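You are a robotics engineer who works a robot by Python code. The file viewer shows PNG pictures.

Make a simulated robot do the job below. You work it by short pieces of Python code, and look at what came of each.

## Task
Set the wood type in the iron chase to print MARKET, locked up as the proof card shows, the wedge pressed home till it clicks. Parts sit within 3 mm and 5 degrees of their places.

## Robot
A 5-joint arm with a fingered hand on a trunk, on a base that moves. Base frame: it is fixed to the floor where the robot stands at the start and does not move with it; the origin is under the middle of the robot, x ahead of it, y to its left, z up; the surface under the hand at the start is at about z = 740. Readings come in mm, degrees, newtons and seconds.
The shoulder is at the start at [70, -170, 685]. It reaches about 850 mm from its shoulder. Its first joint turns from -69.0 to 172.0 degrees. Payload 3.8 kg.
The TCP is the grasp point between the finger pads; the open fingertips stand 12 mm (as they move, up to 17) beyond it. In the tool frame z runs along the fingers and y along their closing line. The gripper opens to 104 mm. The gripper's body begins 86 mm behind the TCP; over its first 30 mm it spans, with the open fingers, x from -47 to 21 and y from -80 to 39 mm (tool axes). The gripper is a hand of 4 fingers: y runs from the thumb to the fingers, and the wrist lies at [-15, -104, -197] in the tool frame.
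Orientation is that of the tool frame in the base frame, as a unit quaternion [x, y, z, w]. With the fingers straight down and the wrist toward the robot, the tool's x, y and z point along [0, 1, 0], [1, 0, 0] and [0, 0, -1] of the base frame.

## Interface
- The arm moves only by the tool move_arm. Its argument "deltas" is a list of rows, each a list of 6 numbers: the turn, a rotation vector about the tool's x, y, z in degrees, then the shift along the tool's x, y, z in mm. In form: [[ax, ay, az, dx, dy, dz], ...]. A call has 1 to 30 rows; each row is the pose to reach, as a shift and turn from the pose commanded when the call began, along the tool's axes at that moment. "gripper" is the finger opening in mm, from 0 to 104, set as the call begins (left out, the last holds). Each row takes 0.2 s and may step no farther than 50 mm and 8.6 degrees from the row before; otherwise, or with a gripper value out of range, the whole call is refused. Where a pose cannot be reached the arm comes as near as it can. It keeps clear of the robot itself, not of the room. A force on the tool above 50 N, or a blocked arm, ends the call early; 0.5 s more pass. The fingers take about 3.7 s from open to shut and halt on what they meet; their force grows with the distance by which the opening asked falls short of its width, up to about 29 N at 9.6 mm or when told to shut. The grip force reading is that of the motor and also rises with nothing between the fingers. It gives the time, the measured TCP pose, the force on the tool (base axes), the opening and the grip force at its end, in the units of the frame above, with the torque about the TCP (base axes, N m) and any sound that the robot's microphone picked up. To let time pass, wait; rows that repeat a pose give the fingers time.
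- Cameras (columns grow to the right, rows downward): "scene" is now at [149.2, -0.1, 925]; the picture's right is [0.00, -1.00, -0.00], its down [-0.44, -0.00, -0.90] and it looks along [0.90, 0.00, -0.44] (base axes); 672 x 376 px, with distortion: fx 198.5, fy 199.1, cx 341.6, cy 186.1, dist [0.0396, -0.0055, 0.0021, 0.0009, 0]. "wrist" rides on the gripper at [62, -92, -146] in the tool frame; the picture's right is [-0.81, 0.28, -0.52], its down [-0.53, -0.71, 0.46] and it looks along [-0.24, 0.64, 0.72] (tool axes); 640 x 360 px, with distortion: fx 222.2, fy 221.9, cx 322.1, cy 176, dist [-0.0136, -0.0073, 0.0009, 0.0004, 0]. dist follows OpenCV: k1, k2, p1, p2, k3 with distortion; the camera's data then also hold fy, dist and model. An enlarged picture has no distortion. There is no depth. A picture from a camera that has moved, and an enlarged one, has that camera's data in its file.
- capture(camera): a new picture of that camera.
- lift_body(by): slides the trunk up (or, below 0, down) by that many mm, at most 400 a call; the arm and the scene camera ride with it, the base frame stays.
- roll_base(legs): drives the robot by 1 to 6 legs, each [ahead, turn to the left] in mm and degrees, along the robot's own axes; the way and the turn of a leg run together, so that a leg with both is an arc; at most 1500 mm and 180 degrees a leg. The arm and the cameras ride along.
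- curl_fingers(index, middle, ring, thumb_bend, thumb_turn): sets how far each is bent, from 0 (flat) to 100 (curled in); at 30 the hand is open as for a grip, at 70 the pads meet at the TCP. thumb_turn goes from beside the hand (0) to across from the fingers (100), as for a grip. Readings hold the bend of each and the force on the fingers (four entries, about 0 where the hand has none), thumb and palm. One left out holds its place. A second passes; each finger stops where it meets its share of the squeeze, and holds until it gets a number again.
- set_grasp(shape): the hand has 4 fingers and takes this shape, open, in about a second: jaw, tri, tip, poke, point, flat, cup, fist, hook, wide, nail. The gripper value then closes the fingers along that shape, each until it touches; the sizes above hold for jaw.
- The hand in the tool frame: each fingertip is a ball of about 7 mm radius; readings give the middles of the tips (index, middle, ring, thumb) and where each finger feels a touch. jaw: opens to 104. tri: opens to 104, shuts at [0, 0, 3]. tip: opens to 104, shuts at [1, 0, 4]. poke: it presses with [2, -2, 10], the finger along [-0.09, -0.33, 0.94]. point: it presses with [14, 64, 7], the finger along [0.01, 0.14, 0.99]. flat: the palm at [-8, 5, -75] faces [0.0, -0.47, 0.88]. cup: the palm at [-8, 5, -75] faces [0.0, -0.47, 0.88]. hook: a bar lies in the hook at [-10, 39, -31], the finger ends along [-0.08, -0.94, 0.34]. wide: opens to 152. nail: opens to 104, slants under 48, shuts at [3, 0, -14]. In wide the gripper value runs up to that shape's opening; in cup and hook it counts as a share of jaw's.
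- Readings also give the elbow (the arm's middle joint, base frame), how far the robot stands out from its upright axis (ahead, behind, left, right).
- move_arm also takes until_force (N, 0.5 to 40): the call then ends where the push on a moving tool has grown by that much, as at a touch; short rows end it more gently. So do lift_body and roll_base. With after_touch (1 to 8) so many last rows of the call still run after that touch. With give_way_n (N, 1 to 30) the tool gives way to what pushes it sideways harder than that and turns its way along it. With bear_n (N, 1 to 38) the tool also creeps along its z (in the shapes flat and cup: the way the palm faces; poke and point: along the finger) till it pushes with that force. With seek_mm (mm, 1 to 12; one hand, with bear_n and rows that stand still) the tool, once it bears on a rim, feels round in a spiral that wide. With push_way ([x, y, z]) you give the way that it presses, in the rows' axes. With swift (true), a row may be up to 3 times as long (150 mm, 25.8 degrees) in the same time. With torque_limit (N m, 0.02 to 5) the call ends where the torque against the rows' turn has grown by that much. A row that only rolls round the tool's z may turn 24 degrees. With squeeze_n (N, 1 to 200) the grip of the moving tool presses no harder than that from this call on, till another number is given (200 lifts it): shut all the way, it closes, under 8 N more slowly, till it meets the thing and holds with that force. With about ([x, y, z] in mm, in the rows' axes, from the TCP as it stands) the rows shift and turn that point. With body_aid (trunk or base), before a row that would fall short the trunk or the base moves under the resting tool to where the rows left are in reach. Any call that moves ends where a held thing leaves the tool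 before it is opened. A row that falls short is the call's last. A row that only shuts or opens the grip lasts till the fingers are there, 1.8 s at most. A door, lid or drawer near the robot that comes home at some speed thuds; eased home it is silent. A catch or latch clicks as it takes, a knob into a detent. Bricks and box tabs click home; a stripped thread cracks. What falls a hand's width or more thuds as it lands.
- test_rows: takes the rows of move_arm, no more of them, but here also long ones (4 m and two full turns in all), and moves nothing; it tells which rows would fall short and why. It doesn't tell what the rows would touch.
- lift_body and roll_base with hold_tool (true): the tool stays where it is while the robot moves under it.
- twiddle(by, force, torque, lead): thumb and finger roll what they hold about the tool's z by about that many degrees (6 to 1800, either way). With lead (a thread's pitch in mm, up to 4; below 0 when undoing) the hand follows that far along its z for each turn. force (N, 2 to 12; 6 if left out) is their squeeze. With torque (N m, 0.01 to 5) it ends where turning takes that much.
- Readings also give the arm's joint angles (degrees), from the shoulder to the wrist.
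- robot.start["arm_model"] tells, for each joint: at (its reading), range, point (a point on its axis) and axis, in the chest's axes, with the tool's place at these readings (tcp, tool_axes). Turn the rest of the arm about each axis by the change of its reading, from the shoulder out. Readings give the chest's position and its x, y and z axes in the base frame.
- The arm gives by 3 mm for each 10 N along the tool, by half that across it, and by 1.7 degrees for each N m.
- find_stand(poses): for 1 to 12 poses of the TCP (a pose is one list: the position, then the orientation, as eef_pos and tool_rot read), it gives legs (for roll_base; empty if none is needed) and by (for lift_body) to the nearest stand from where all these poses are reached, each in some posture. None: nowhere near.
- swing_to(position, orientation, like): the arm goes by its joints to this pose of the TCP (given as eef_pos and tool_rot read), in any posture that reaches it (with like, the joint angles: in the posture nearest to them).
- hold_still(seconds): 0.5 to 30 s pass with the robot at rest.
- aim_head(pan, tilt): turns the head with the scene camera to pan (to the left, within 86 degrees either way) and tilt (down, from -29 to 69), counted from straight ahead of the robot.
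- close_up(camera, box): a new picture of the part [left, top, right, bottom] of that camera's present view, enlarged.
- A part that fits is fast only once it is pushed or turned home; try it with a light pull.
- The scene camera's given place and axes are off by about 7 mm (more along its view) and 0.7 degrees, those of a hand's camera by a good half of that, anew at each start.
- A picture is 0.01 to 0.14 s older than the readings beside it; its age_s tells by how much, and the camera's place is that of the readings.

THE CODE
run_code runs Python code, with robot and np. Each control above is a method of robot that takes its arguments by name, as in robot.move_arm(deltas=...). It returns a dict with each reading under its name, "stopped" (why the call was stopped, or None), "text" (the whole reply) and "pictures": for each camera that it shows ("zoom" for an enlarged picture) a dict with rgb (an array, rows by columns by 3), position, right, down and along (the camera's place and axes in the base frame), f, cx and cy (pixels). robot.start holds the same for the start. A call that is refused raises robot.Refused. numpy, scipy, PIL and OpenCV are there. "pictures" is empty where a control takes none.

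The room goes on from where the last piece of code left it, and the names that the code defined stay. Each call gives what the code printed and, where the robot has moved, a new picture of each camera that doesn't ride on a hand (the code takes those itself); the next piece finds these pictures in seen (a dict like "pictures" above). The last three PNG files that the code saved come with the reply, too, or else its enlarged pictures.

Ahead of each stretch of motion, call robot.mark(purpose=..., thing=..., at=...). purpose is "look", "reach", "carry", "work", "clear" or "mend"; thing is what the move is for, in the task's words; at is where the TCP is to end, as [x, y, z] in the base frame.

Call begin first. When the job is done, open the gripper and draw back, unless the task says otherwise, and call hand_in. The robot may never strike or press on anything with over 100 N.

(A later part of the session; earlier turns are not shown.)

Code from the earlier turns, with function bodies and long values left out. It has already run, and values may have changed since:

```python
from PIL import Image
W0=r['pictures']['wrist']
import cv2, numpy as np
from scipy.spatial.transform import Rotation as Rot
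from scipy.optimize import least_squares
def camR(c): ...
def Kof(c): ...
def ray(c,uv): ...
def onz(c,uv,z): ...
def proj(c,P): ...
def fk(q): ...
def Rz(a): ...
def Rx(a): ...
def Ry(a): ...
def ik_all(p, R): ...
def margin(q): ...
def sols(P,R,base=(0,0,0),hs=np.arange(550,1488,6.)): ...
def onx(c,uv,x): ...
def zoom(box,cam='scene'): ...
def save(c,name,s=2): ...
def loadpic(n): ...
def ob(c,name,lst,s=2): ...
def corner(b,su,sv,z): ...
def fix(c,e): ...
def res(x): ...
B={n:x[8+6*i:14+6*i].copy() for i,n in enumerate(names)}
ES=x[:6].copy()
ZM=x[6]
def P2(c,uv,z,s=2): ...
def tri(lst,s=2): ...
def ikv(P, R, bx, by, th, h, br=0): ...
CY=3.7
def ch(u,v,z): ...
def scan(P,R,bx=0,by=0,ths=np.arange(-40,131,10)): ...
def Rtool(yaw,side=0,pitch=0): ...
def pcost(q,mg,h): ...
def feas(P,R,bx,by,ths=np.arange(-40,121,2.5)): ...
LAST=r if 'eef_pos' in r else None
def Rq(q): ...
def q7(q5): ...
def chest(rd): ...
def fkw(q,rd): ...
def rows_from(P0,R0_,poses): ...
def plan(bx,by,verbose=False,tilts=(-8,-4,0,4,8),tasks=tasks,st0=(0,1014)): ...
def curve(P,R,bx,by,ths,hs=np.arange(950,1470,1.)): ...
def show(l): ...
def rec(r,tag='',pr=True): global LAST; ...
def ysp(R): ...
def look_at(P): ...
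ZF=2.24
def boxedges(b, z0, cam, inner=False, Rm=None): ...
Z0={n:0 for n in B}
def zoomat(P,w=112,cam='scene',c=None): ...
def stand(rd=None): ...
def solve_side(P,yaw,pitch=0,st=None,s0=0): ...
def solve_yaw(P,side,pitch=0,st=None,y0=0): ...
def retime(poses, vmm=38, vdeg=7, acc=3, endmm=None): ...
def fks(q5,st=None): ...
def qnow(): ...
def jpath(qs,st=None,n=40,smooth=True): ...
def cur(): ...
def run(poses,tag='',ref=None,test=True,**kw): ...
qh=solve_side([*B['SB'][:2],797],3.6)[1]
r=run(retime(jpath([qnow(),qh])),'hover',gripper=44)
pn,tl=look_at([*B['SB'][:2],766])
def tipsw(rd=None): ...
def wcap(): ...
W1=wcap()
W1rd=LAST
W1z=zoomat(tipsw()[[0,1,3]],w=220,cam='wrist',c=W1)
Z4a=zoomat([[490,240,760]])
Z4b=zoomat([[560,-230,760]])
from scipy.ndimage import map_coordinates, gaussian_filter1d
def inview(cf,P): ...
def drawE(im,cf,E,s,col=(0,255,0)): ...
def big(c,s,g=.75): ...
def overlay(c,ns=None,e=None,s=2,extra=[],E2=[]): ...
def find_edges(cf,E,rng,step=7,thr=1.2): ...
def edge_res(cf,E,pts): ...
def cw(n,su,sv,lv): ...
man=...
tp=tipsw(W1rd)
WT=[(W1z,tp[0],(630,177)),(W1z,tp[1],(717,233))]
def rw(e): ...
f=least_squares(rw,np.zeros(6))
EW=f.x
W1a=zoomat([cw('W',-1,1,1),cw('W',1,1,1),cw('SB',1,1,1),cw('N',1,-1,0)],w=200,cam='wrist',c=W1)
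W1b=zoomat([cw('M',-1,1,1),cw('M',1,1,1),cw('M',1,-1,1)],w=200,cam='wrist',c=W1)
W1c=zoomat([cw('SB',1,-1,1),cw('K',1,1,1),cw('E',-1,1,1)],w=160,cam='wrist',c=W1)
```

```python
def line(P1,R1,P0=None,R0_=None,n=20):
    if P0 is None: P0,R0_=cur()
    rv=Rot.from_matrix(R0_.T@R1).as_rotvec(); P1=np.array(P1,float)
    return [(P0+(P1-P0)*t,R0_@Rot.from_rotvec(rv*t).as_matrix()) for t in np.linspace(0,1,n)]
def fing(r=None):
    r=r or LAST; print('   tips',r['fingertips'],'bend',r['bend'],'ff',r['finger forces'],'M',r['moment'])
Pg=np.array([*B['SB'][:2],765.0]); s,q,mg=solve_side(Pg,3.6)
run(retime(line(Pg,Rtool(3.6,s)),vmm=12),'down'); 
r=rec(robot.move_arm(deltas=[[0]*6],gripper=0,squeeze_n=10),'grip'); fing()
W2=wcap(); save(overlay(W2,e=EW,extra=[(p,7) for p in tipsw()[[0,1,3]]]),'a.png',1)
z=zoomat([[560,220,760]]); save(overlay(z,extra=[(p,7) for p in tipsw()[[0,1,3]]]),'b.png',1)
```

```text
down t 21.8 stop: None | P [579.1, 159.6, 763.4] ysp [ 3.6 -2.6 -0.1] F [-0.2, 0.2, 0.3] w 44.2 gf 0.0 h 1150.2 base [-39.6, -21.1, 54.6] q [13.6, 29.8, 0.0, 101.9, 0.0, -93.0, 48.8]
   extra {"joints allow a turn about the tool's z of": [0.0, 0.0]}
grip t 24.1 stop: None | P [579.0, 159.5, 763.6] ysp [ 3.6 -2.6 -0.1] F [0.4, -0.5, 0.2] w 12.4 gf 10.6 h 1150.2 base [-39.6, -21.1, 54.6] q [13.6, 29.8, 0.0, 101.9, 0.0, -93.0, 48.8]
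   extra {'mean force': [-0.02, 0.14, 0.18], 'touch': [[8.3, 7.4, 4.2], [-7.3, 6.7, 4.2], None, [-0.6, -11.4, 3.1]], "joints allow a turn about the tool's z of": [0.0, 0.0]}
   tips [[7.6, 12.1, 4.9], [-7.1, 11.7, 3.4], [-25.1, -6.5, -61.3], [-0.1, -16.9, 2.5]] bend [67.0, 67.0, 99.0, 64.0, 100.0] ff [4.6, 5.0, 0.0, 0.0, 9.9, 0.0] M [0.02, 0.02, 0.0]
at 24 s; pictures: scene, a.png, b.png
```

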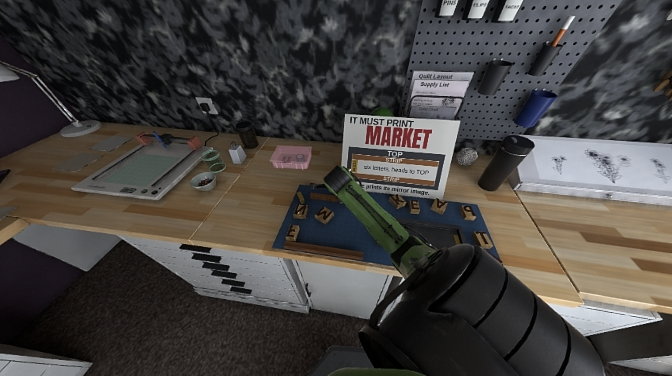

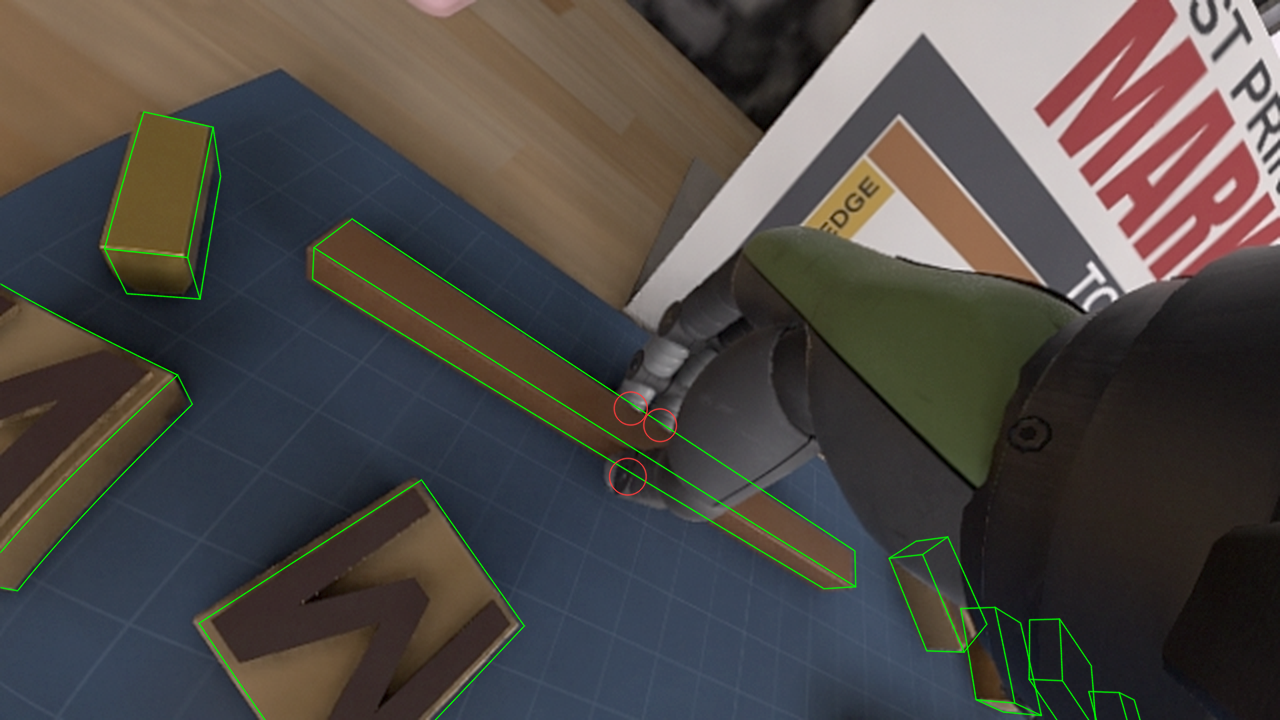

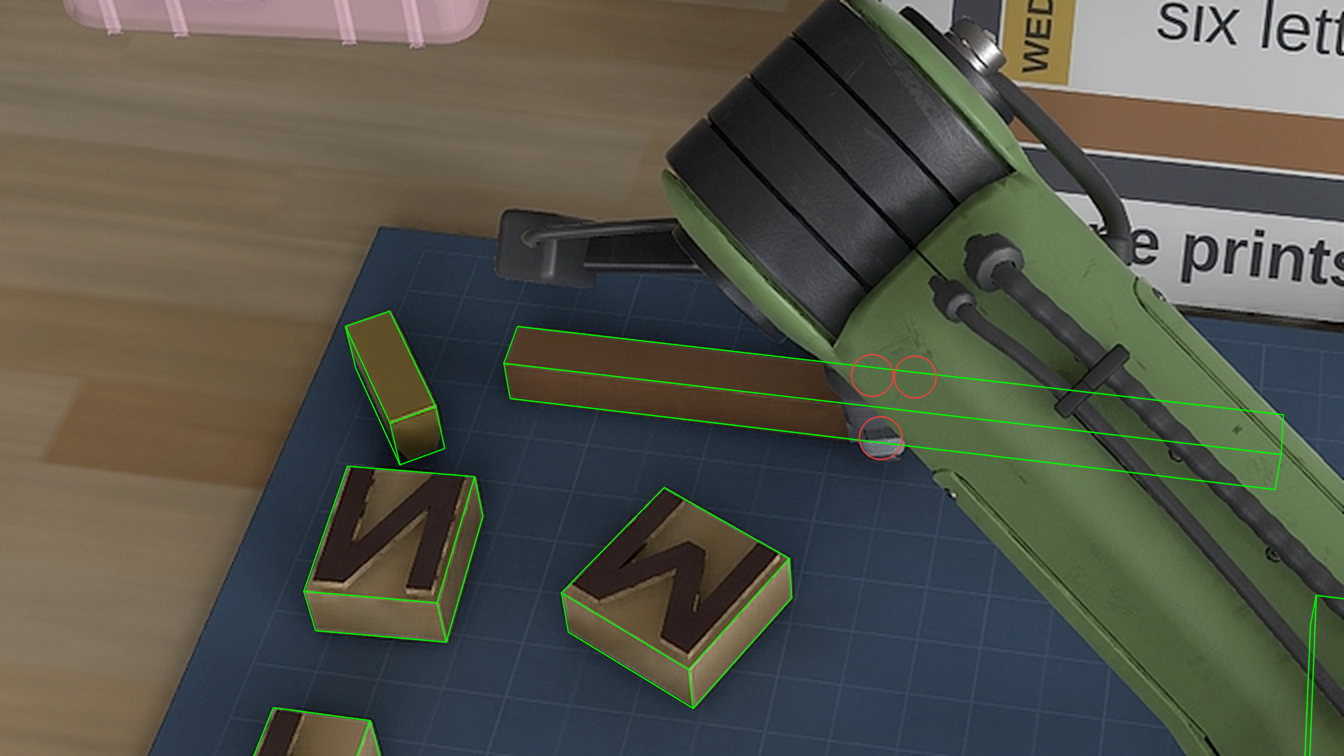

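```python
def boxE(c,Rm,dims,cam):
    return boxedges([c[0],c[1],0,*dims],c[2]-dims[2]/2,cam,Rm=Rm)
def objpose(n): return np.array([*B[n][:2],ZM+Z0[n]+B[n][5]/2]),Rz(B[n][2])
def to_tool(c,Rm):
    P,R=cur(); return R.T@(c-P),R.T@Rm
def from_tool(H_,pose=None):
    P,R=pose or cur(); return P+R@H_[0],R@H_[1]
def tool_for(H_,c,Rm):
    R=Rm@H_[1].T; return np.array(c)-R@H_[0],R
def solve_th(P,R,h=None,th0=10,bxy=None):
    st=stand(); h=h or st[3]; th=th0; bx,by=bxy or st[:2]
    for i in range(40):
        q,m,mg=ikv(P,R,bx,by,th,h); m2=ikv(P,R,bx,by,th+.1,h)[1]
        if abs(m)<1e-3: break
        th-=np.clip(m/((m2-m)/.1),-4,4)
    return float(th),q,float(mg),float(m)
def spline(pts,n=80,sm=40):
    pts=[np.array(p,float) for p in pts]; L=np.r_[0,np.cumsum([np.linalg.norm(b[:3]-a[:3]) for a,b in zip(pts[:-1],pts[1:])])]
    s=np.linspace(0,L[-1],n); Q=np.stack([np.interp(s,L,[p[i] for p in pts]) for i in range(len(pts[0]))],1)
    for it in range(sm): Q[1:-1]=(Q[:-2]+Q[1:-1]+Q[2:])/3
    return Q
def levelpath(pts,side1=None,pitch1=None,st=None,**kw):
    P,R=cur(); y,s0,p0=ysp(R); Q=spline([P]+list(pts),**kw); out=[]
    side1=s0 if side1 is None else side1; pitch1=p0 if pitch1 is None else pitch1; mm=99
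    for t,p in zip(np.linspace(0,1,len(Q)),Q):
        s,pt=s0+(side1-s0)*t,p0+(pitch1-p0)*t
        y,q,mg=solve_yaw(p,s,pt,st,y); out.append((p,Rtool(y,s,pt))); mm=min(mm,mg)
    print('   path margin',round(mm,1),'end yaw',round(y,1),q.round())
    return out
def turned(P,dth):
    st=stand(); c=np.array([st[0],st[1],0]); return c+Rz(dth)@(np.array(P,float)-c)
def fitbox(views,c0,R0_,dims,rngs=(10,6,3,2),sig=(4,4,4,4,4,4),filt=None):
    # views: list of corrected cameras. returns centre, rotation
    x=np.zeros(6)
    def pose(x): return c0+R0_@x[:3],R0_@Rot.from_rotvec(np.radians(x[3:])).as_matrix()
    hs=np.array(dims)/2
    for rng in rngs:
        c,Rm=pose(x); data=[]
        for cf in views:
            E=boxE(c,Rm,dims,cf)
            if filt: E=[e_ for e_ in E if filt(e_[2],e_[3])]
            pts=find_edges(cf,E,rng)
            if 'mask' in cf: pts=[p for p in pts if cf['mask'](cf,p[2])]
            data.append((cf,E,pts))
        def rs(x):
            c,Rm=pose(x)
            return np.concatenate([edge_res(cf,[(c+Rm@(e_[2]*hs),c+Rm@(e_[3]*hs)) for e_ in E],pts) for cf,E,pts in data]+[x/np.array(sig)])
        f=least_squares(rs,x,loss='cauchy',f_scale=max(1,rng/4)); x=f.x
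    print('   fit d',x.round(2),'n',[len(d[2]) for d in data],'rms',np.sqrt(np.mean(f.fun**2)).round(2))
    return pose(x)
HANDPOLY=np.array([(598,480),(612,452),(655,435),(612,410),(612,360),(660,295),(735,235),(800,220),(1280,240),(1280,720),(960,720),(955,595),(880,535),(820,462),(760,505),(700,528),(640,516),(604,500)],np.float32)/2
def handmask(cf,uv):
    u=(uv[0]-cf['cx'])/cf['f']*222.2+322.1; v=(uv[1]-cf['cy'])/cf['f']*221.9+176
    return cv2.pointPolygonTest(HANDPOLY,(float(u),float(v)),False)<0
def wfix(c,mask=handmask):
    d=fix(c,EW)
    if mask: d['mask']=mask
    return d
def mosaic(ims,name,nc=2):
    h=max(i.shape[0] for i in ims); w=max(i.shape[1] for i in ims)
    ims=[np.pad(i,((0,h-i.shape[0]),(0,w-i.shape[1]),(0,0))) for i in ims]
    while len(ims)%nc: ims.append(np.zeros_like(ims[0]))
    save(np.vstack([np.hstack(ims[i:i+nc]) for i in range(0,len(ims),nc)]),name,1)
def strip_inhand(n,H_,ns=[],name='a.png'):
    c,Rm=from_tool(H_); w=wcap(); d=B[n][3:6]
    zs=[zoomat([c+Rm@[0,135,0],c+Rm@[0,50,0]],w=150,cam='wrist',c=w),zoomat([c+Rm@[0,-135,0],c+Rm@[0,-50,0]],w=130,cam='wrist',c=w)]
    c,Rm=fitbox([wfix(z) for z in zs],c,Rm,d,rngs=(14,8,4,2))
    if name: mosaic([overlay(z,ns=ns,e=EW,s=1.1,E2=boxE(c,Rm,d,z)) for z in zs],name)
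    H2=to_tool(c,Rm); print('   centre',c,'ypr',Rot.from_matrix(Rm).as_euler('ZYX',degrees=True),'in tool',H2[0])
    return H2
H=to_tool(*objpose('SB')); print(H[0])
H=strip_inhand('SB',H,name=None)
Pp,Rp=tool_for(H,ch(35.5,0,768),Rz(CY)); th,q,mg,m=solve_th(Pp,Rp); print(Pp,th,q,mg)
Ph=turned(ch(22,0,808),stand()[2]-th); print(Ph)
robot.mark(purpose='carry',thing='far strip',at=Pp.round().tolist())
run(retime(levelpath([cur()[0]+[0,0,50],Ph]),vmm=26),'carry'); fing()
H=strip_inhand('SB',H)
```

```text
[0.06 0.45 6.54]
   fit d [-1.79  0.14  0.61  0.71  0.51  0.19] n [241, 138] rms 0.62
   centre [577.67 159.32 757.68] ypr [3.79 0.51 0.71] in tool [ 0.17 -1.35  5.92]
[ 516.3  -131.26  773.93] 10.91554370177617 [ 12.7    7.79 113.36 -89.12   7.08] 25.884949808384363
[429.03 272.27 808.  ]
   path margin 12.6 end yaw 45.3 [ 14.   8. 120. -98.   9.]
carry t 26.9 stop: None | P [430.2, 272.1, 808.2] ysp [45.4 -2.9  0.1] F [-0.3, 0.9, 0.0] w 11.0 gf 10.4 h 1150.2 base [-39.6, -21.1, 54.6] q [14.9, 8.3, 0.0, 118.9, 0.0, -97.6, 8.5]
   extra {'touch': [[8.1, 7.3, 3.5], [-8.1, 6.8, 3.4], None, [0.0, -11.3, 3.4]], "joints allow a turn about the tool's z of": [0.0, 0.0]}
   tips [[7.6, 12.1, 4.9], [-7.1, 11.7, 3.4], [-25.0, -5.4, -65.0], [-0.1, -16.9, 2.5]] bend [66.0, 67.0, 100.0, 64.0, 100.0] ff [5.0, 4.7, 0.0, 0.0, 9.8, 0.0] M [0.0, 0.03, -0.03]
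   fit d [-0.11 -1.39 -0.66 -1.46  0.57  0.22] n [235, 133] rms 0.58
   centre [430.25 269.99 801.61] ypr [45.79  1.22 -1.02] in tool [-1.18 -1.46  6.66]
at 27 s; pictures: scene, a.png
```

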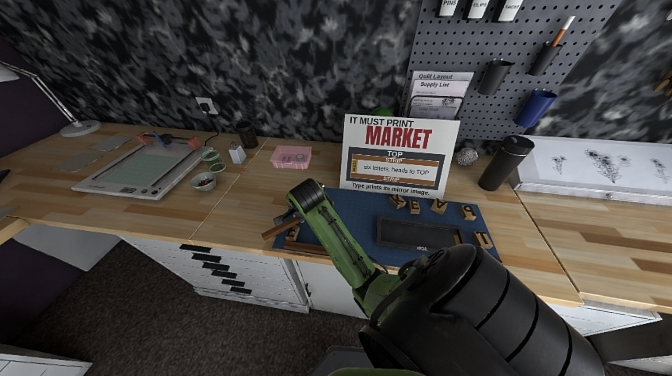

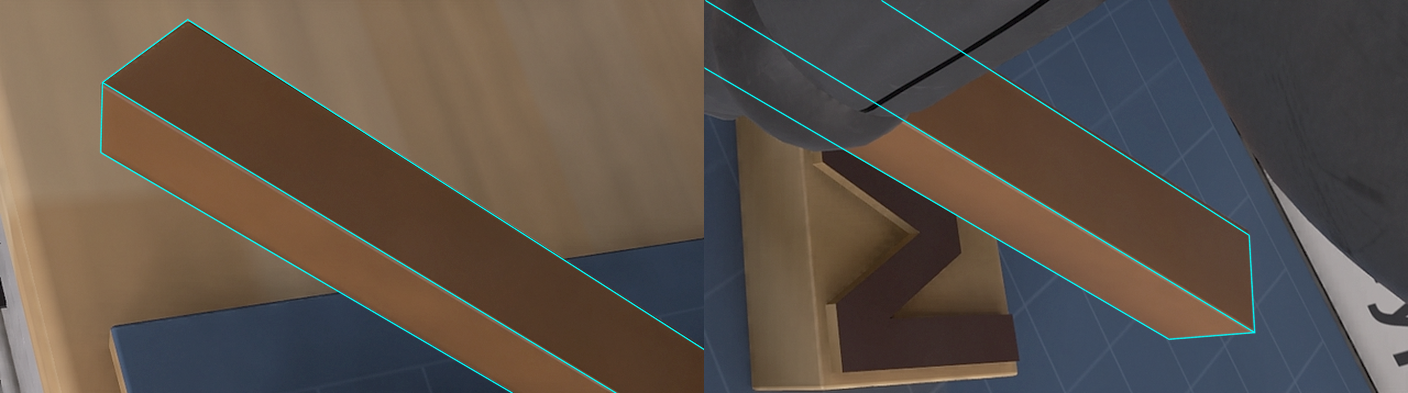

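```python
rec(robot.roll_base(legs=[[0,10.6-stand()[2]]]),'roll'); fing()
def both_strip(n,H_,ns=['CI','CO']):
    c,Rm=from_tool(H_); w=wcap(); d=B[n][3:6]
    zs=[zoomat([c+Rm@[0,140,0],c+Rm@[0,50,0],c+Rm@[0,140,-30]],w=170,cam='wrist',c=w),zoomat([c+Rm@[0,-140,0],c+Rm@[0,-50,0],c+Rm@[0,-140,-30]],w=150,cam='wrist',c=w)]
    ss=[zoomat([c+Rm@[0,100,-10]],w=80),zoomat([c+Rm@[0,-100,-10]],w=80)]
    return zs,ss,c,Rm
zs,ss,c,Rm=both_strip('SB',H); d=B['SB'][3:6]
mosaic([overlay(z,ns=['CI','CO'],e=EW,s=1.1,E2=boxE(c,Rm,d,z)) for z in zs]+[overlay(z,ns=['CI','CO','K','E'],s=1.1,E2=boxE(c,Rm,d,z)) for z in ss],'a.png')
```

```text
roll t 29.6 stop: None | P [501.1, -140.1, 808.1] ysp [ 1.1 -2.8 -0.1] F [0.0, 0.6, -0.6] w 10.9 gf 9.9 h 1150.2 base [-42.8, -20.2, 10.3] q [14.8, 8.3, 0.0, 119.0, 0.0, -97.7, 8.9]
   extra {'touch': [[8.7, 6.3, 3.9], [-9.5, 6.7, 3.1], None, [0.0, -10.7, 3.2]]}
   tips [[8.5, 11.4, 4.5], [-9.1, 12.3, 4.0], [-24.6, -4.4, -66.0], [-0.1, -16.9, 2.5]] bend [66.0, 66.0, 100.0, 64.0, 100.0] ff [5.6, 4.2, 0.1, 0.1, 9.8, 0.1] M [0.01, 0.02, -0.02]
at 30 s; pictures: scene, a.png
```

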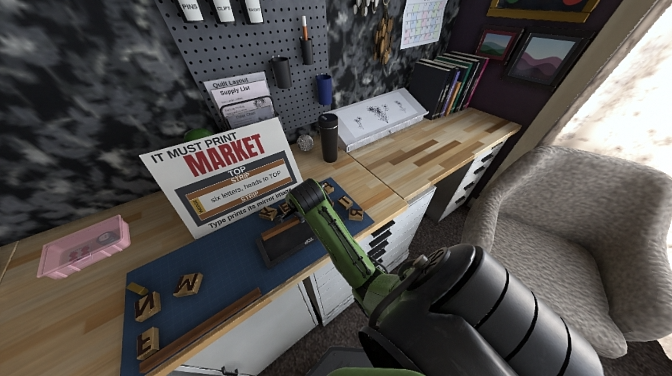

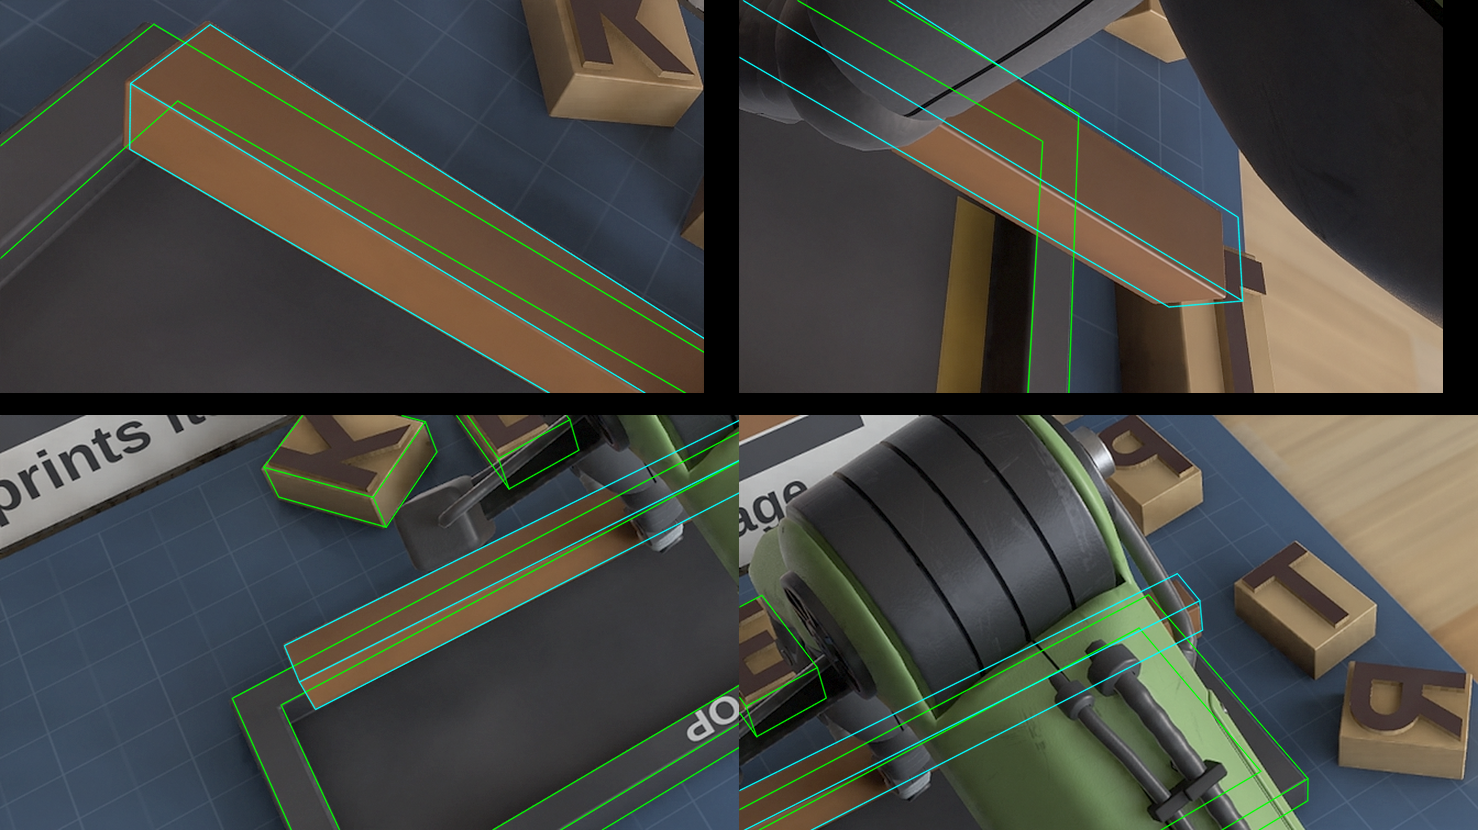

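```python
def hull(cf,c,Rm,dims):
    P=np.array([c+Rm@(np.array([a,b,d])*dims/2) for a in(-1,1) for b in(-1,1) for d in(-1,1)])
    if ((P-cf['position'])@cf['along']).min()<20: return None
    return cv2.convexHull(proj(cf,P).astype(np.float32))
def armcaps():
    P,R=cur(); _,_,pts=fks(qnow()); T=lambda v:P+R@np.array(v,float)
    return [(pts[0],pts[1],75),(pts[1],pts[3],62),(pts[3],pts[5],52),(pts[5],T([-12,-10,-80]),52),(T([0,-50,-70]),T(LAST['fingertips'][3]),17),(T([0,40,-60]),T(LAST['fingertips'][0]),13),(T([-15,40,-60]),T(LAST['fingertips'][1]),13),(T([62,-92,-146]),T([0,-70,-140]),20)]
def armmask_fn():
    caps=armcaps()
    S=np.concatenate([np.linspace(a,b,12) for a,b,r in caps]); Rr=np.concatenate([[r]*12 for a,b,r in caps])
    def m(cf,uv):
        v=ray(cf,uv)[0]; D=S-cf['position']; return bool((np.linalg.norm(D-np.outer(D@v,v),axis=1)>Rr).all())
    return m
def sfix(c):
    d=fix(c,ES); d['mask']=armmask_fn(); return d
def seg_hits(o,P,c,Rm,dims,pad=0):
    a=Rm.T@(o-c); b=Rm.T@(P-c); d=b-a; hs=np.array(dims)/2+pad
    t1=(-hs-a)/d; t2=(hs-a)/d; tn=np.minimum(t1,t2).max(); tf=np.maximum(t1,t2).min()
    return tn<tf and tn<1-1.5/np.linalg.norm(d) and tf>0
def occluders(skip=()):
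    o=[]
    for n in B:
        if n in skip or n in('CO','CI') or n==HELD: continue
        c,Rm=objpose(n); d=B[n][3:6].copy()
        if len(n)==1 and n!='W': d[2]+=3.3; c=c+[0,0,1.65]
        o.append((c,Rm,d,0.3))
    if 'CO' not in skip and 'CI' not in skip:
        c,Rm=objpose('CO')
        for s in(-1,1):
            o.append((c+Rm@[s*51,0,0],Rm,[13.5,287,15],0.3)); o.append((c+Rm@[0,s*137,0],Rm,[115,13.5,15],0.3))
    return o
def moved(cf,x,piv):
    Rr=Rot.from_rotvec(np.radians(x[3:])).as_matrix(); d=dict(cf); d['position']=piv+Rr@(cf['position']-piv)+x[:3]
    d['right'],d['down'],d['along']=(Rr@camR(cf)).T; return d
def refine_cam(views,ns,held=None,sig=(1,1,1,.12,.12,.12),rngs=(6,3,2)):
    x=np.zeros(6); piv=views[0]['position']
    for rng in rngs:
        data=[]
        for cf0 in views:
            cf=moved(cf0,x,piv)
            for n in ns:
                E=boxedges(B[n],ZM+Z0[n],cf,n=='CI'); pts=find_edges(cf,E,rng,step=10); oc=occluders([n])+([(*held,2.5)] if held else [])
                pts=[p for p in pts if cf['mask'](cf,p[2]) and not any(seg_hits(cf['position'],E[p[0]][0]+p[1]*(E[p[0]][1]-E[p[0]][0]),*o) for o in oc)]
                data.append((cf0,E,pts))
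        f=least_squares(lambda x:np.concatenate([edge_res(moved(cf,x,piv),E,pts)*.5 for cf,E,pts in data]+[x/np.array(sig)]),x,loss='cauchy',f_scale=1); x=f.x
    print('   cam d',x.round(2),'n',sum(len(d[2]) for d in data))
    return [moved(cf,x,piv) for cf in views]
def inchase(c,Rm):
    cc,Rc=objpose('CI'); l=Rc.T@(c-cc); l[2]=c[2]-(ZM+ZF)
    return l,Rot.from_matrix(Rc.T@Rm).as_euler('ZYX',degrees=True)
E0=np.zeros(6)
def measure_strip(n,H_,stat=['CI','CO','K','E','T','R','P']):
    zs,ss,c,Rm=both_strip(n,H_); d=B[n][3:6]
    wv=refine_cam([wfix(z) for z in zs],stat,(c,Rm,d)); sv=refine_cam([sfix(z) for z in ss],stat,(c,Rm,d),rngs=(4,2))
    c,Rm=fitbox(wv+sv,c,Rm,d,rngs=(18,10,5,2))
    mosaic([overlay(z,ns=stat,e=E0,s=1,E2=boxE(c,Rm,d,z)) for z in wv+sv],'a.png')
    l,a=inchase(c,Rm); H2=to_tool(c,Rm)
    print('   in chase u,v,zbottom',(l-[0,0,d[2]/2]).round(2),'ypr',a.round(2),'in tool',H2[0])
    return H2
HELD='SB'; CC=B['CI'][:2].copy()
H=measure_strip('SB',H)
```

```text
cam d [ 0.66 -0.92 -0.33  0.06  0.   -0.19] n 130
   cam d [-0.22 -0.23  0.45 -0.03 -0.01 -0.07] n 223
   fit d [ 0.16 -1.03 -1.2   1.39  0.75  0.29] n [232, 124, 101, 17] rms 0.84
   in chase u,v,zbottom [ 19.51 -10.06  41.02] ypr [-2.01  1.85  0.41] in tool [-2.17 -1.32  7.89]
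at 30 s; pictures: a.png
```

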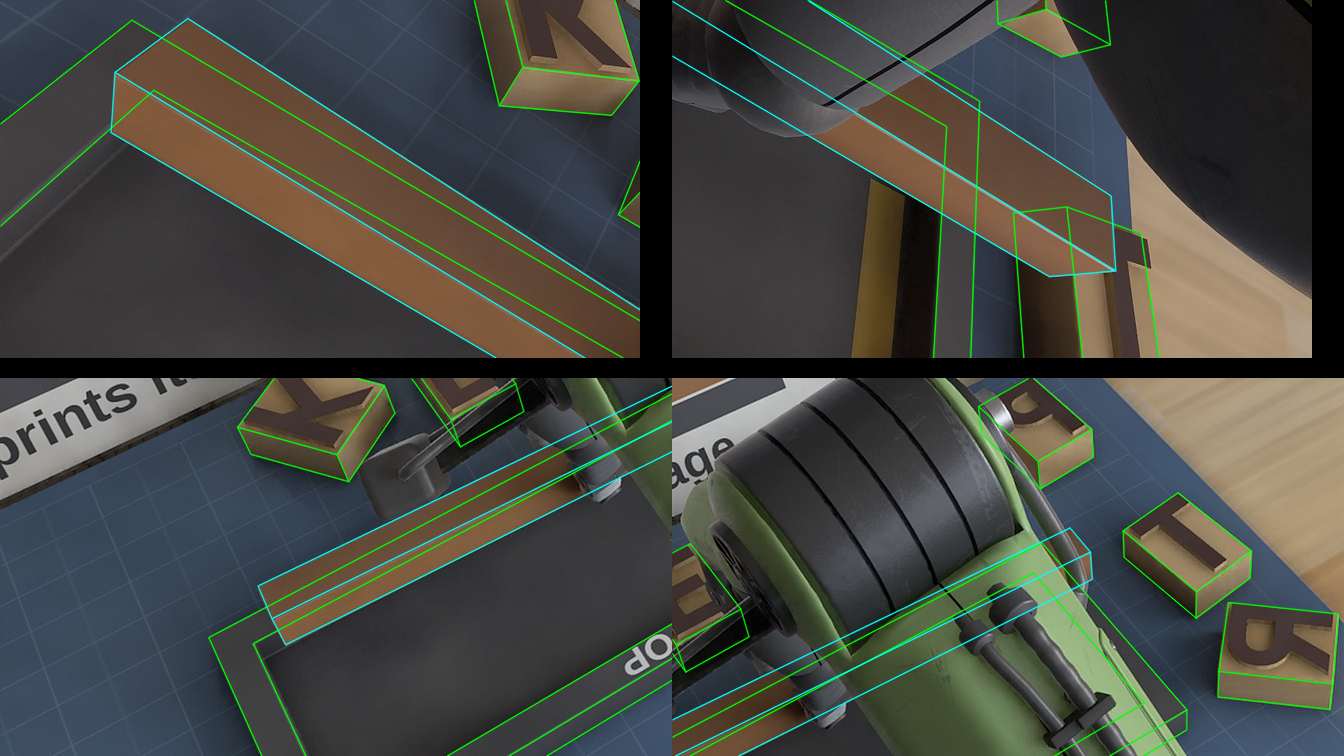

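```python
def pose_obj(H_,uvz,dims,roll=0,pitch=None):
    # object bottom centre at chase (u,v,z over floor), with given roll about u; the yaw follows from the arm
    c=ch(uvz[0],uvz[1],ZM+ZF+uvz[2]+dims[2]/2)
    if pitch is None: pitch=Rot.from_matrix(from_tool(H_)[1]).as_euler('ZYX',degrees=True)[1]
    y=CY; st=stand()
    g=lambda y: tool_for(H_,c,Rz(y)@Ry(pitch)@Rx(roll))
    for i in range(30):
        q,m,mg=ikv(*g(y),*st); m2=ikv(*g(y+.1),*st)[1]
        if abs(m)<1e-3: break
        y-=np.clip(m/((m2-m)/.1),-5,5)
    return g(y),float(y-CY),q
d=B['SB'][3:6]
print('model misfit now',ikv(*cur(),*stand())[1])
for roll in (-1.5,0,1.5): print(roll,pose_obj(H,(28,0,12),d,roll)[1:])
```

```text
model misfit now 0.08136094482551223
-1.5 (3.659960075397703, array([ 13.07,   6.42, 114.42, -90.69,   2.5 ]))
0 (1.3217102718446956, array([ 13.07,   6.66, 114.41, -90.87,   5.41]))
1.5 (-1.0171069053378718, array([ 13.02,   6.91, 114.43, -91.  ,   8.31]))
at 30 s; pictures: none, as the robot has not moved
```

```python
(P1,R1),dy,q=pose_obj(H,(28,4.5,12.6),d,1.4); y1,s1,p1=ysp(R1)
run(retime(levelpath([P1+[0,0,12],P1],s1,p1),vmm=10),'dip'); fing()
H=measure_strip('SB',H)
```

```text
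path margin 17.5 end yaw 3.1 [ 13.   6. 114. -91.   7.]
dip t 31.3 stop: None | P [508.5, -125.9, 780.3] ysp [ 3.3 -1.9 -0. ] F [-0.3, -0.2, 0.0] w 10.6 gf 9.7 h 1150.2 base [-42.8, -20.2, 10.4] q [13.3, 6.2, 0.0, 114.5, 0.0, -91.2, 6.9]
   extra {'touch': [[9.2, 6.5, 3.4], [-8.9, 6.7, 4.3], None, [1.1, -11.5, 2.9]], "joints allow a turn about the tool's z of": [0.0, 0.0]}
   tips [[9.7, 11.7, 4.3], [-9.1, 12.3, 4.0], [-24.6, -4.4, -66.0], [1.5, -16.7, 3.2]] bend [66.0, 66.0, 100.0, 64.0, 100.0] ff [5.7, 3.7, 0.0, 0.1, 9.6, 0.0] M [0.02, -0.02, -0.01]
   cam d [-0.11 -1.85  0.24  0.28 -0.27 -0.09] n 157
   cam d [-0.24  0.07  0.69 -0.01 -0.01 -0.11] n 260
   fit d [-1.05  0.44  0.85  0.43 -0.94 -1.12] n [233, 130, 86, 11] rms 0.53
   in chase u,v,zbottom [26.89  4.12 14.07] ypr [-0.86  0.96  1.79] in tool [-1.79 -2.34  6.98]
at 31 s; pictures: scene, a.png
```

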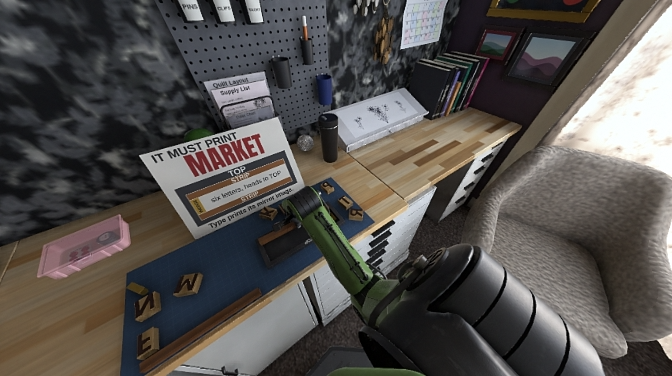

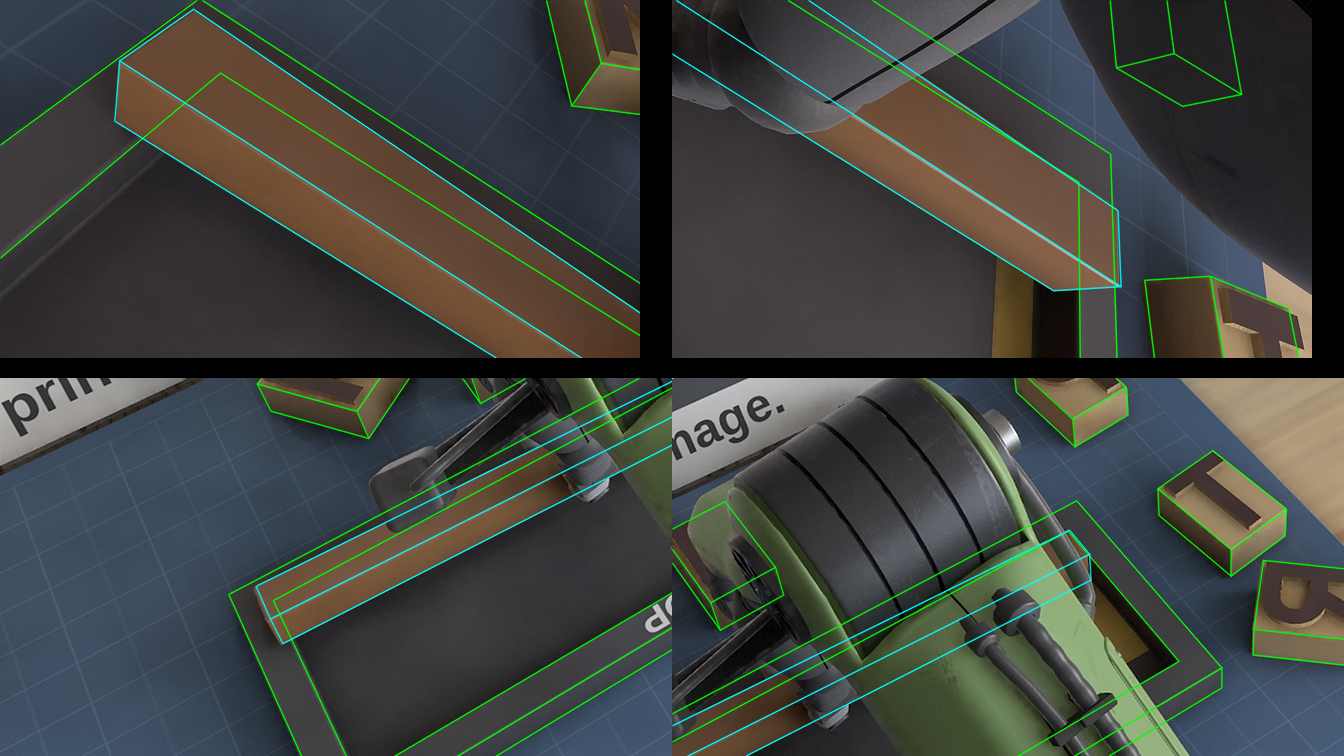

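```python
RC=Rz(CY)
def rel(steps,tag='',vmm=3,**kw):
    # steps: list of cumulative (du,dv,dz[,dside]) in chase axes
    P,R=cur(); y,s,p=ysp(R); y0=solve_yaw(P,s,p,None,y)[0]; off=y-y0; ps=[]; prev=np.zeros(4)
    for st_ in steps:
        st_=np.r_[st_,prev[3]][:4] if len(st_)==3 else np.array(st_,float)
        n=max(1,int(np.ceil(np.linalg.norm(st_[:3]-prev[:3])/vmm)))
        for t in np.arange(1,n+1)/n:
            a=prev+(st_-prev)*t; Pi=P+RC@a[:3]; yi=solve_yaw(Pi,s+a[3],p,None,y)[0]
            ps.append((Pi,Rtool(yi+off,s+a[3],p)))
        prev=st_
    return run(ps,tag,**kw)
rel([(2,-4.9,-1.8,0),(5,-4.5,-5.0,-0.7)],'in',vmm=2); fing()
H=measure_strip('SB',H)
```

```text
in t 33.0 stop: None | P [514.2, -130.7, 777.4] ysp [ 3.2 -2.5 -0. ] F [-0.7, -1.5, 4.1] w 9.9 gf 10.0 h 1149.6 base [-42.8, -20.2, 10.4] q [13.7, 6.7, 0.0, 113.0, 0.0, -90.3, 6.8]
   extra {'touch': [[10.8, 7.5, 7.3], [-9.0, 6.2, 4.4], None, [0.0, -12.1, 4.4]], "joints allow a turn about the tool's z of": [0.0, 0.0]}
   tips [[8.9, 10.0, 3.4], [-9.1, 12.3, 4.0], [-24.6, -4.4, -66.0], [0.5, -17.1, 4.2]] bend [68.0, 66.0, 100.0, 66.0, 100.0] ff [11.8, 2.9, 0.0, 0.0, 10.5, 0.0] M [0.04, -0.04, -0.06]
   cam d [ 0.68 -0.48 -0.14 -0.01 -0.02 -0.21] n 111
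   cam d [-0.72 -0.26  0.55  0.   -0.04 -0.09] n 252
   fit d [-0.59  1.21 -1.32  0.65 -0.62  2.43] n [232, 120, 106, 16] rms 0.79
   in chase u,v,zbottom [31.67  0.14  9.91] ypr [1.38 0.29 1.82] in tool [-0.5  -2.95  8.21]
at 33 s; pictures: scene, a.png
```

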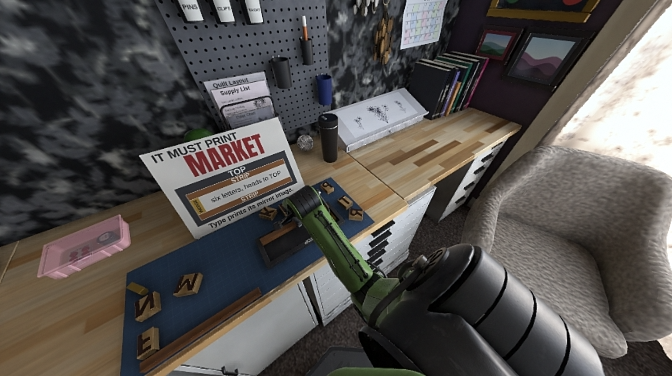

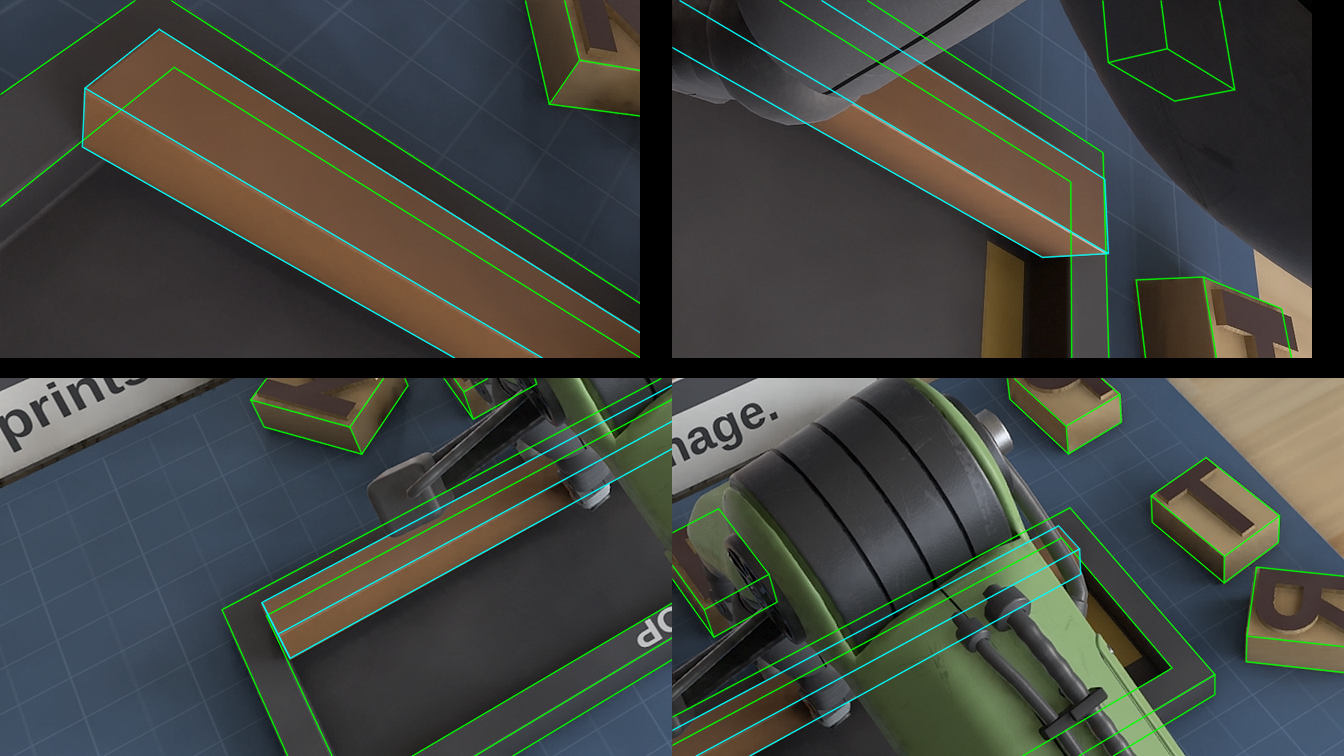

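```python
rel([(0,0,1.6,-0.9),(3.5,0,2.0,-0.9)],'wall',vmm=2); fing()
H=measure_strip('SB',H)
```

```text
wall t 33.9 stop: None | P [517.3, -128.1, 777.5] ysp [ 4.7 -3.3  0.1] F [-2.7, -0.5, 1.6] w 10.1 gf 10.2 h 1149.5 base [-42.8, -20.2, 10.4] q [14.3, 6.5, 0.0, 112.4, 0.0, -90.2, 5.0]
   extra {'touch': [[10.7, 7.3, 6.1], [-9.2, 6.2, 3.1], None, [1.0, -11.4, 3.6]], "joints allow a turn about the tool's z of": [0.0, 0.0]}
   tips [[9.7, 10.8, 4.2], [-9.5, 11.4, 3.7], [-24.6, -4.4, -66.0], [1.4, -17.6, 4.1]] bend [67.0, 67.0, 100.0, 64.0, 100.0] ff [8.3, 2.4, 0.1, 0.0, 10.9, 0.0] M [0.03, 0.03, -0.02]
   cam d [-1.07 -2.07 -0.35  0.16 -0.28 -0.15] n 128
   cam d [-0.45 -0.16  1.14  0.01 -0.02 -0.11] n 271
   fit d [-1.06 -1.84  1.29  0.92  1.34 -2.42] n [230, 129, 84, 10] rms 0.51
   in chase u,v,zbottom [33.98  0.42 11.29] ypr [0.52 1.78 1.88] in tool [-2.46 -3.94  7.06]
at 34 s; pictures: scene, a.png
```

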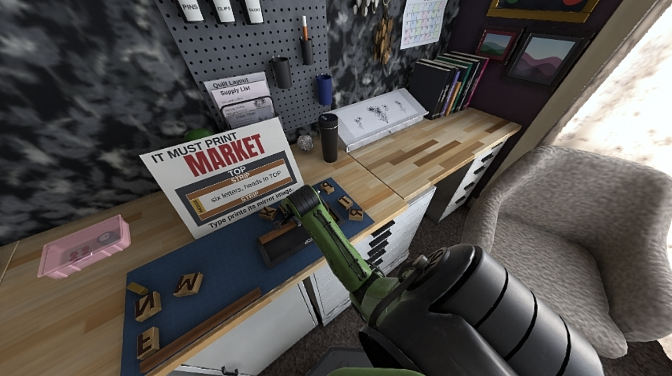

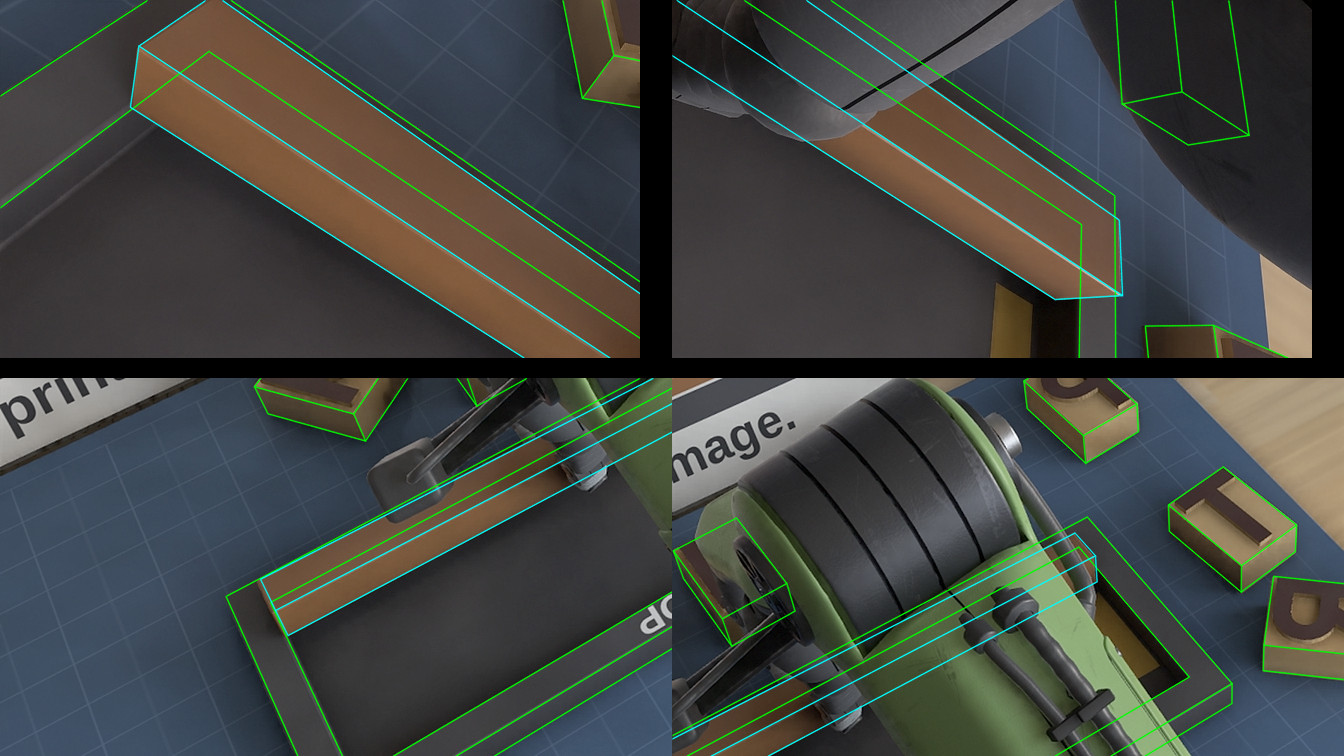

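```python
def crop(c,P,half=(110,70),s=3,e=None,E2=[],ns=[],g=.6):
    cf=fix(c,ES if e is None else e); uv=proj(cf,P)[0]; l,t=int(uv[0]-half[0]),int(uv[1]-half[1]); l=max(l,0);t=max(t,0)
    d=dict(cf); d['rgb']=c['rgb'][t:t+2*half[1],l:l+2*half[0]]; d['cx']-=l; d['cy']-=t
    im=big(d,s,g)
    for n in ns: drawE(im,d,boxedges(B[n],ZM+Z0[n],d,n=='CI'),s)
    drawE(im,d,E2,s,(0,255,255)); return im
Pl=ch(28,130,765); z=zoomat([Pl],w=100); print(RC.T@(z['position']-ch(0,0,0)))
w=wcap(); zw=zoomat([Pl],w=106,cam='wrist',c=w); Pr=ch(28,-130,760); zr=zoomat([Pr],w=106,cam='wrist',c=w)
mosaic([crop(z,Pl,(80,60),4),crop(zw,Pl,(160,120),2,EW),crop(zr,Pr,(160,120),2,EW)],'a.png')
```

```text
[-394.3   101.36 1357.8 ]
at 34 s; pictures: a.png
```

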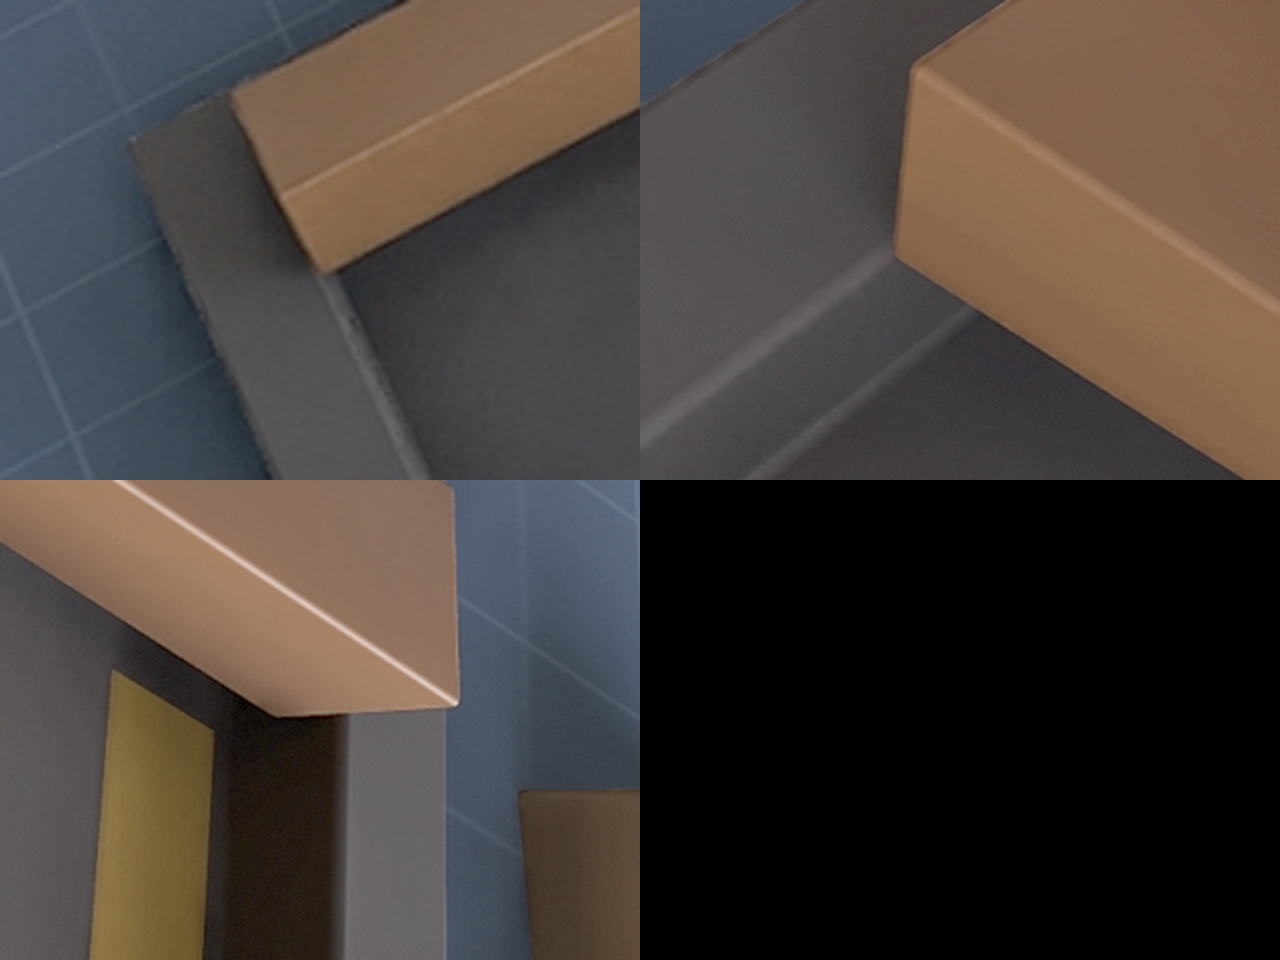

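```python
rel([(0.3,-1.7,0)],'shift',vmm=1); fing()
def ends(u):
    Pl=ch(u,130,765); z=zoomat([Pl],w=100)
    w=wcap(); zw=zoomat([Pl],w=106,cam='wrist',c=w); Pr=ch(u,-130,760); zr=zoomat([Pr],w=106,cam='wrist',c=w)
    mosaic([crop(z,Pl,(60,45),4),crop(zw,Pl,(160,120),1.5,EW),crop(zr,Pr,(160,120),1.5,EW)],'b.png',3)
ends(28)
```

```text
shift t 34.4 stop: None | P [517.3, -130.0, 778.3] ysp [ 4.3 -3.1  0.1] F [-2.8, 0.6, 2.9] w 10.1 gf 10.2 h 1149.5 base [-42.8, -20.2, 10.4] q [14.3, 6.6, 0.0, 112.3, 0.0, -90.2, 5.5]
   extra {'touch': [[10.1, 7.9, 6.9], [-8.9, 6.0, 4.0], None, [0.8, -12.2, 4.7]], "joints allow a turn about the tool's z of": [0.0, 0.0]}
   tips [[9.7, 10.8, 4.2], [-9.5, 11.4, 3.7], [-24.6, -4.4, -66.0], [1.4, -17.6, 4.1]] bend [67.0, 67.0, 100.0, 64.0, 100.0] ff [8.3, 2.6, 0.0, 0.0, 10.8, 0.1] M [0.07, 0.0, -0.02]
at 34 s; pictures: scene, b.png
```

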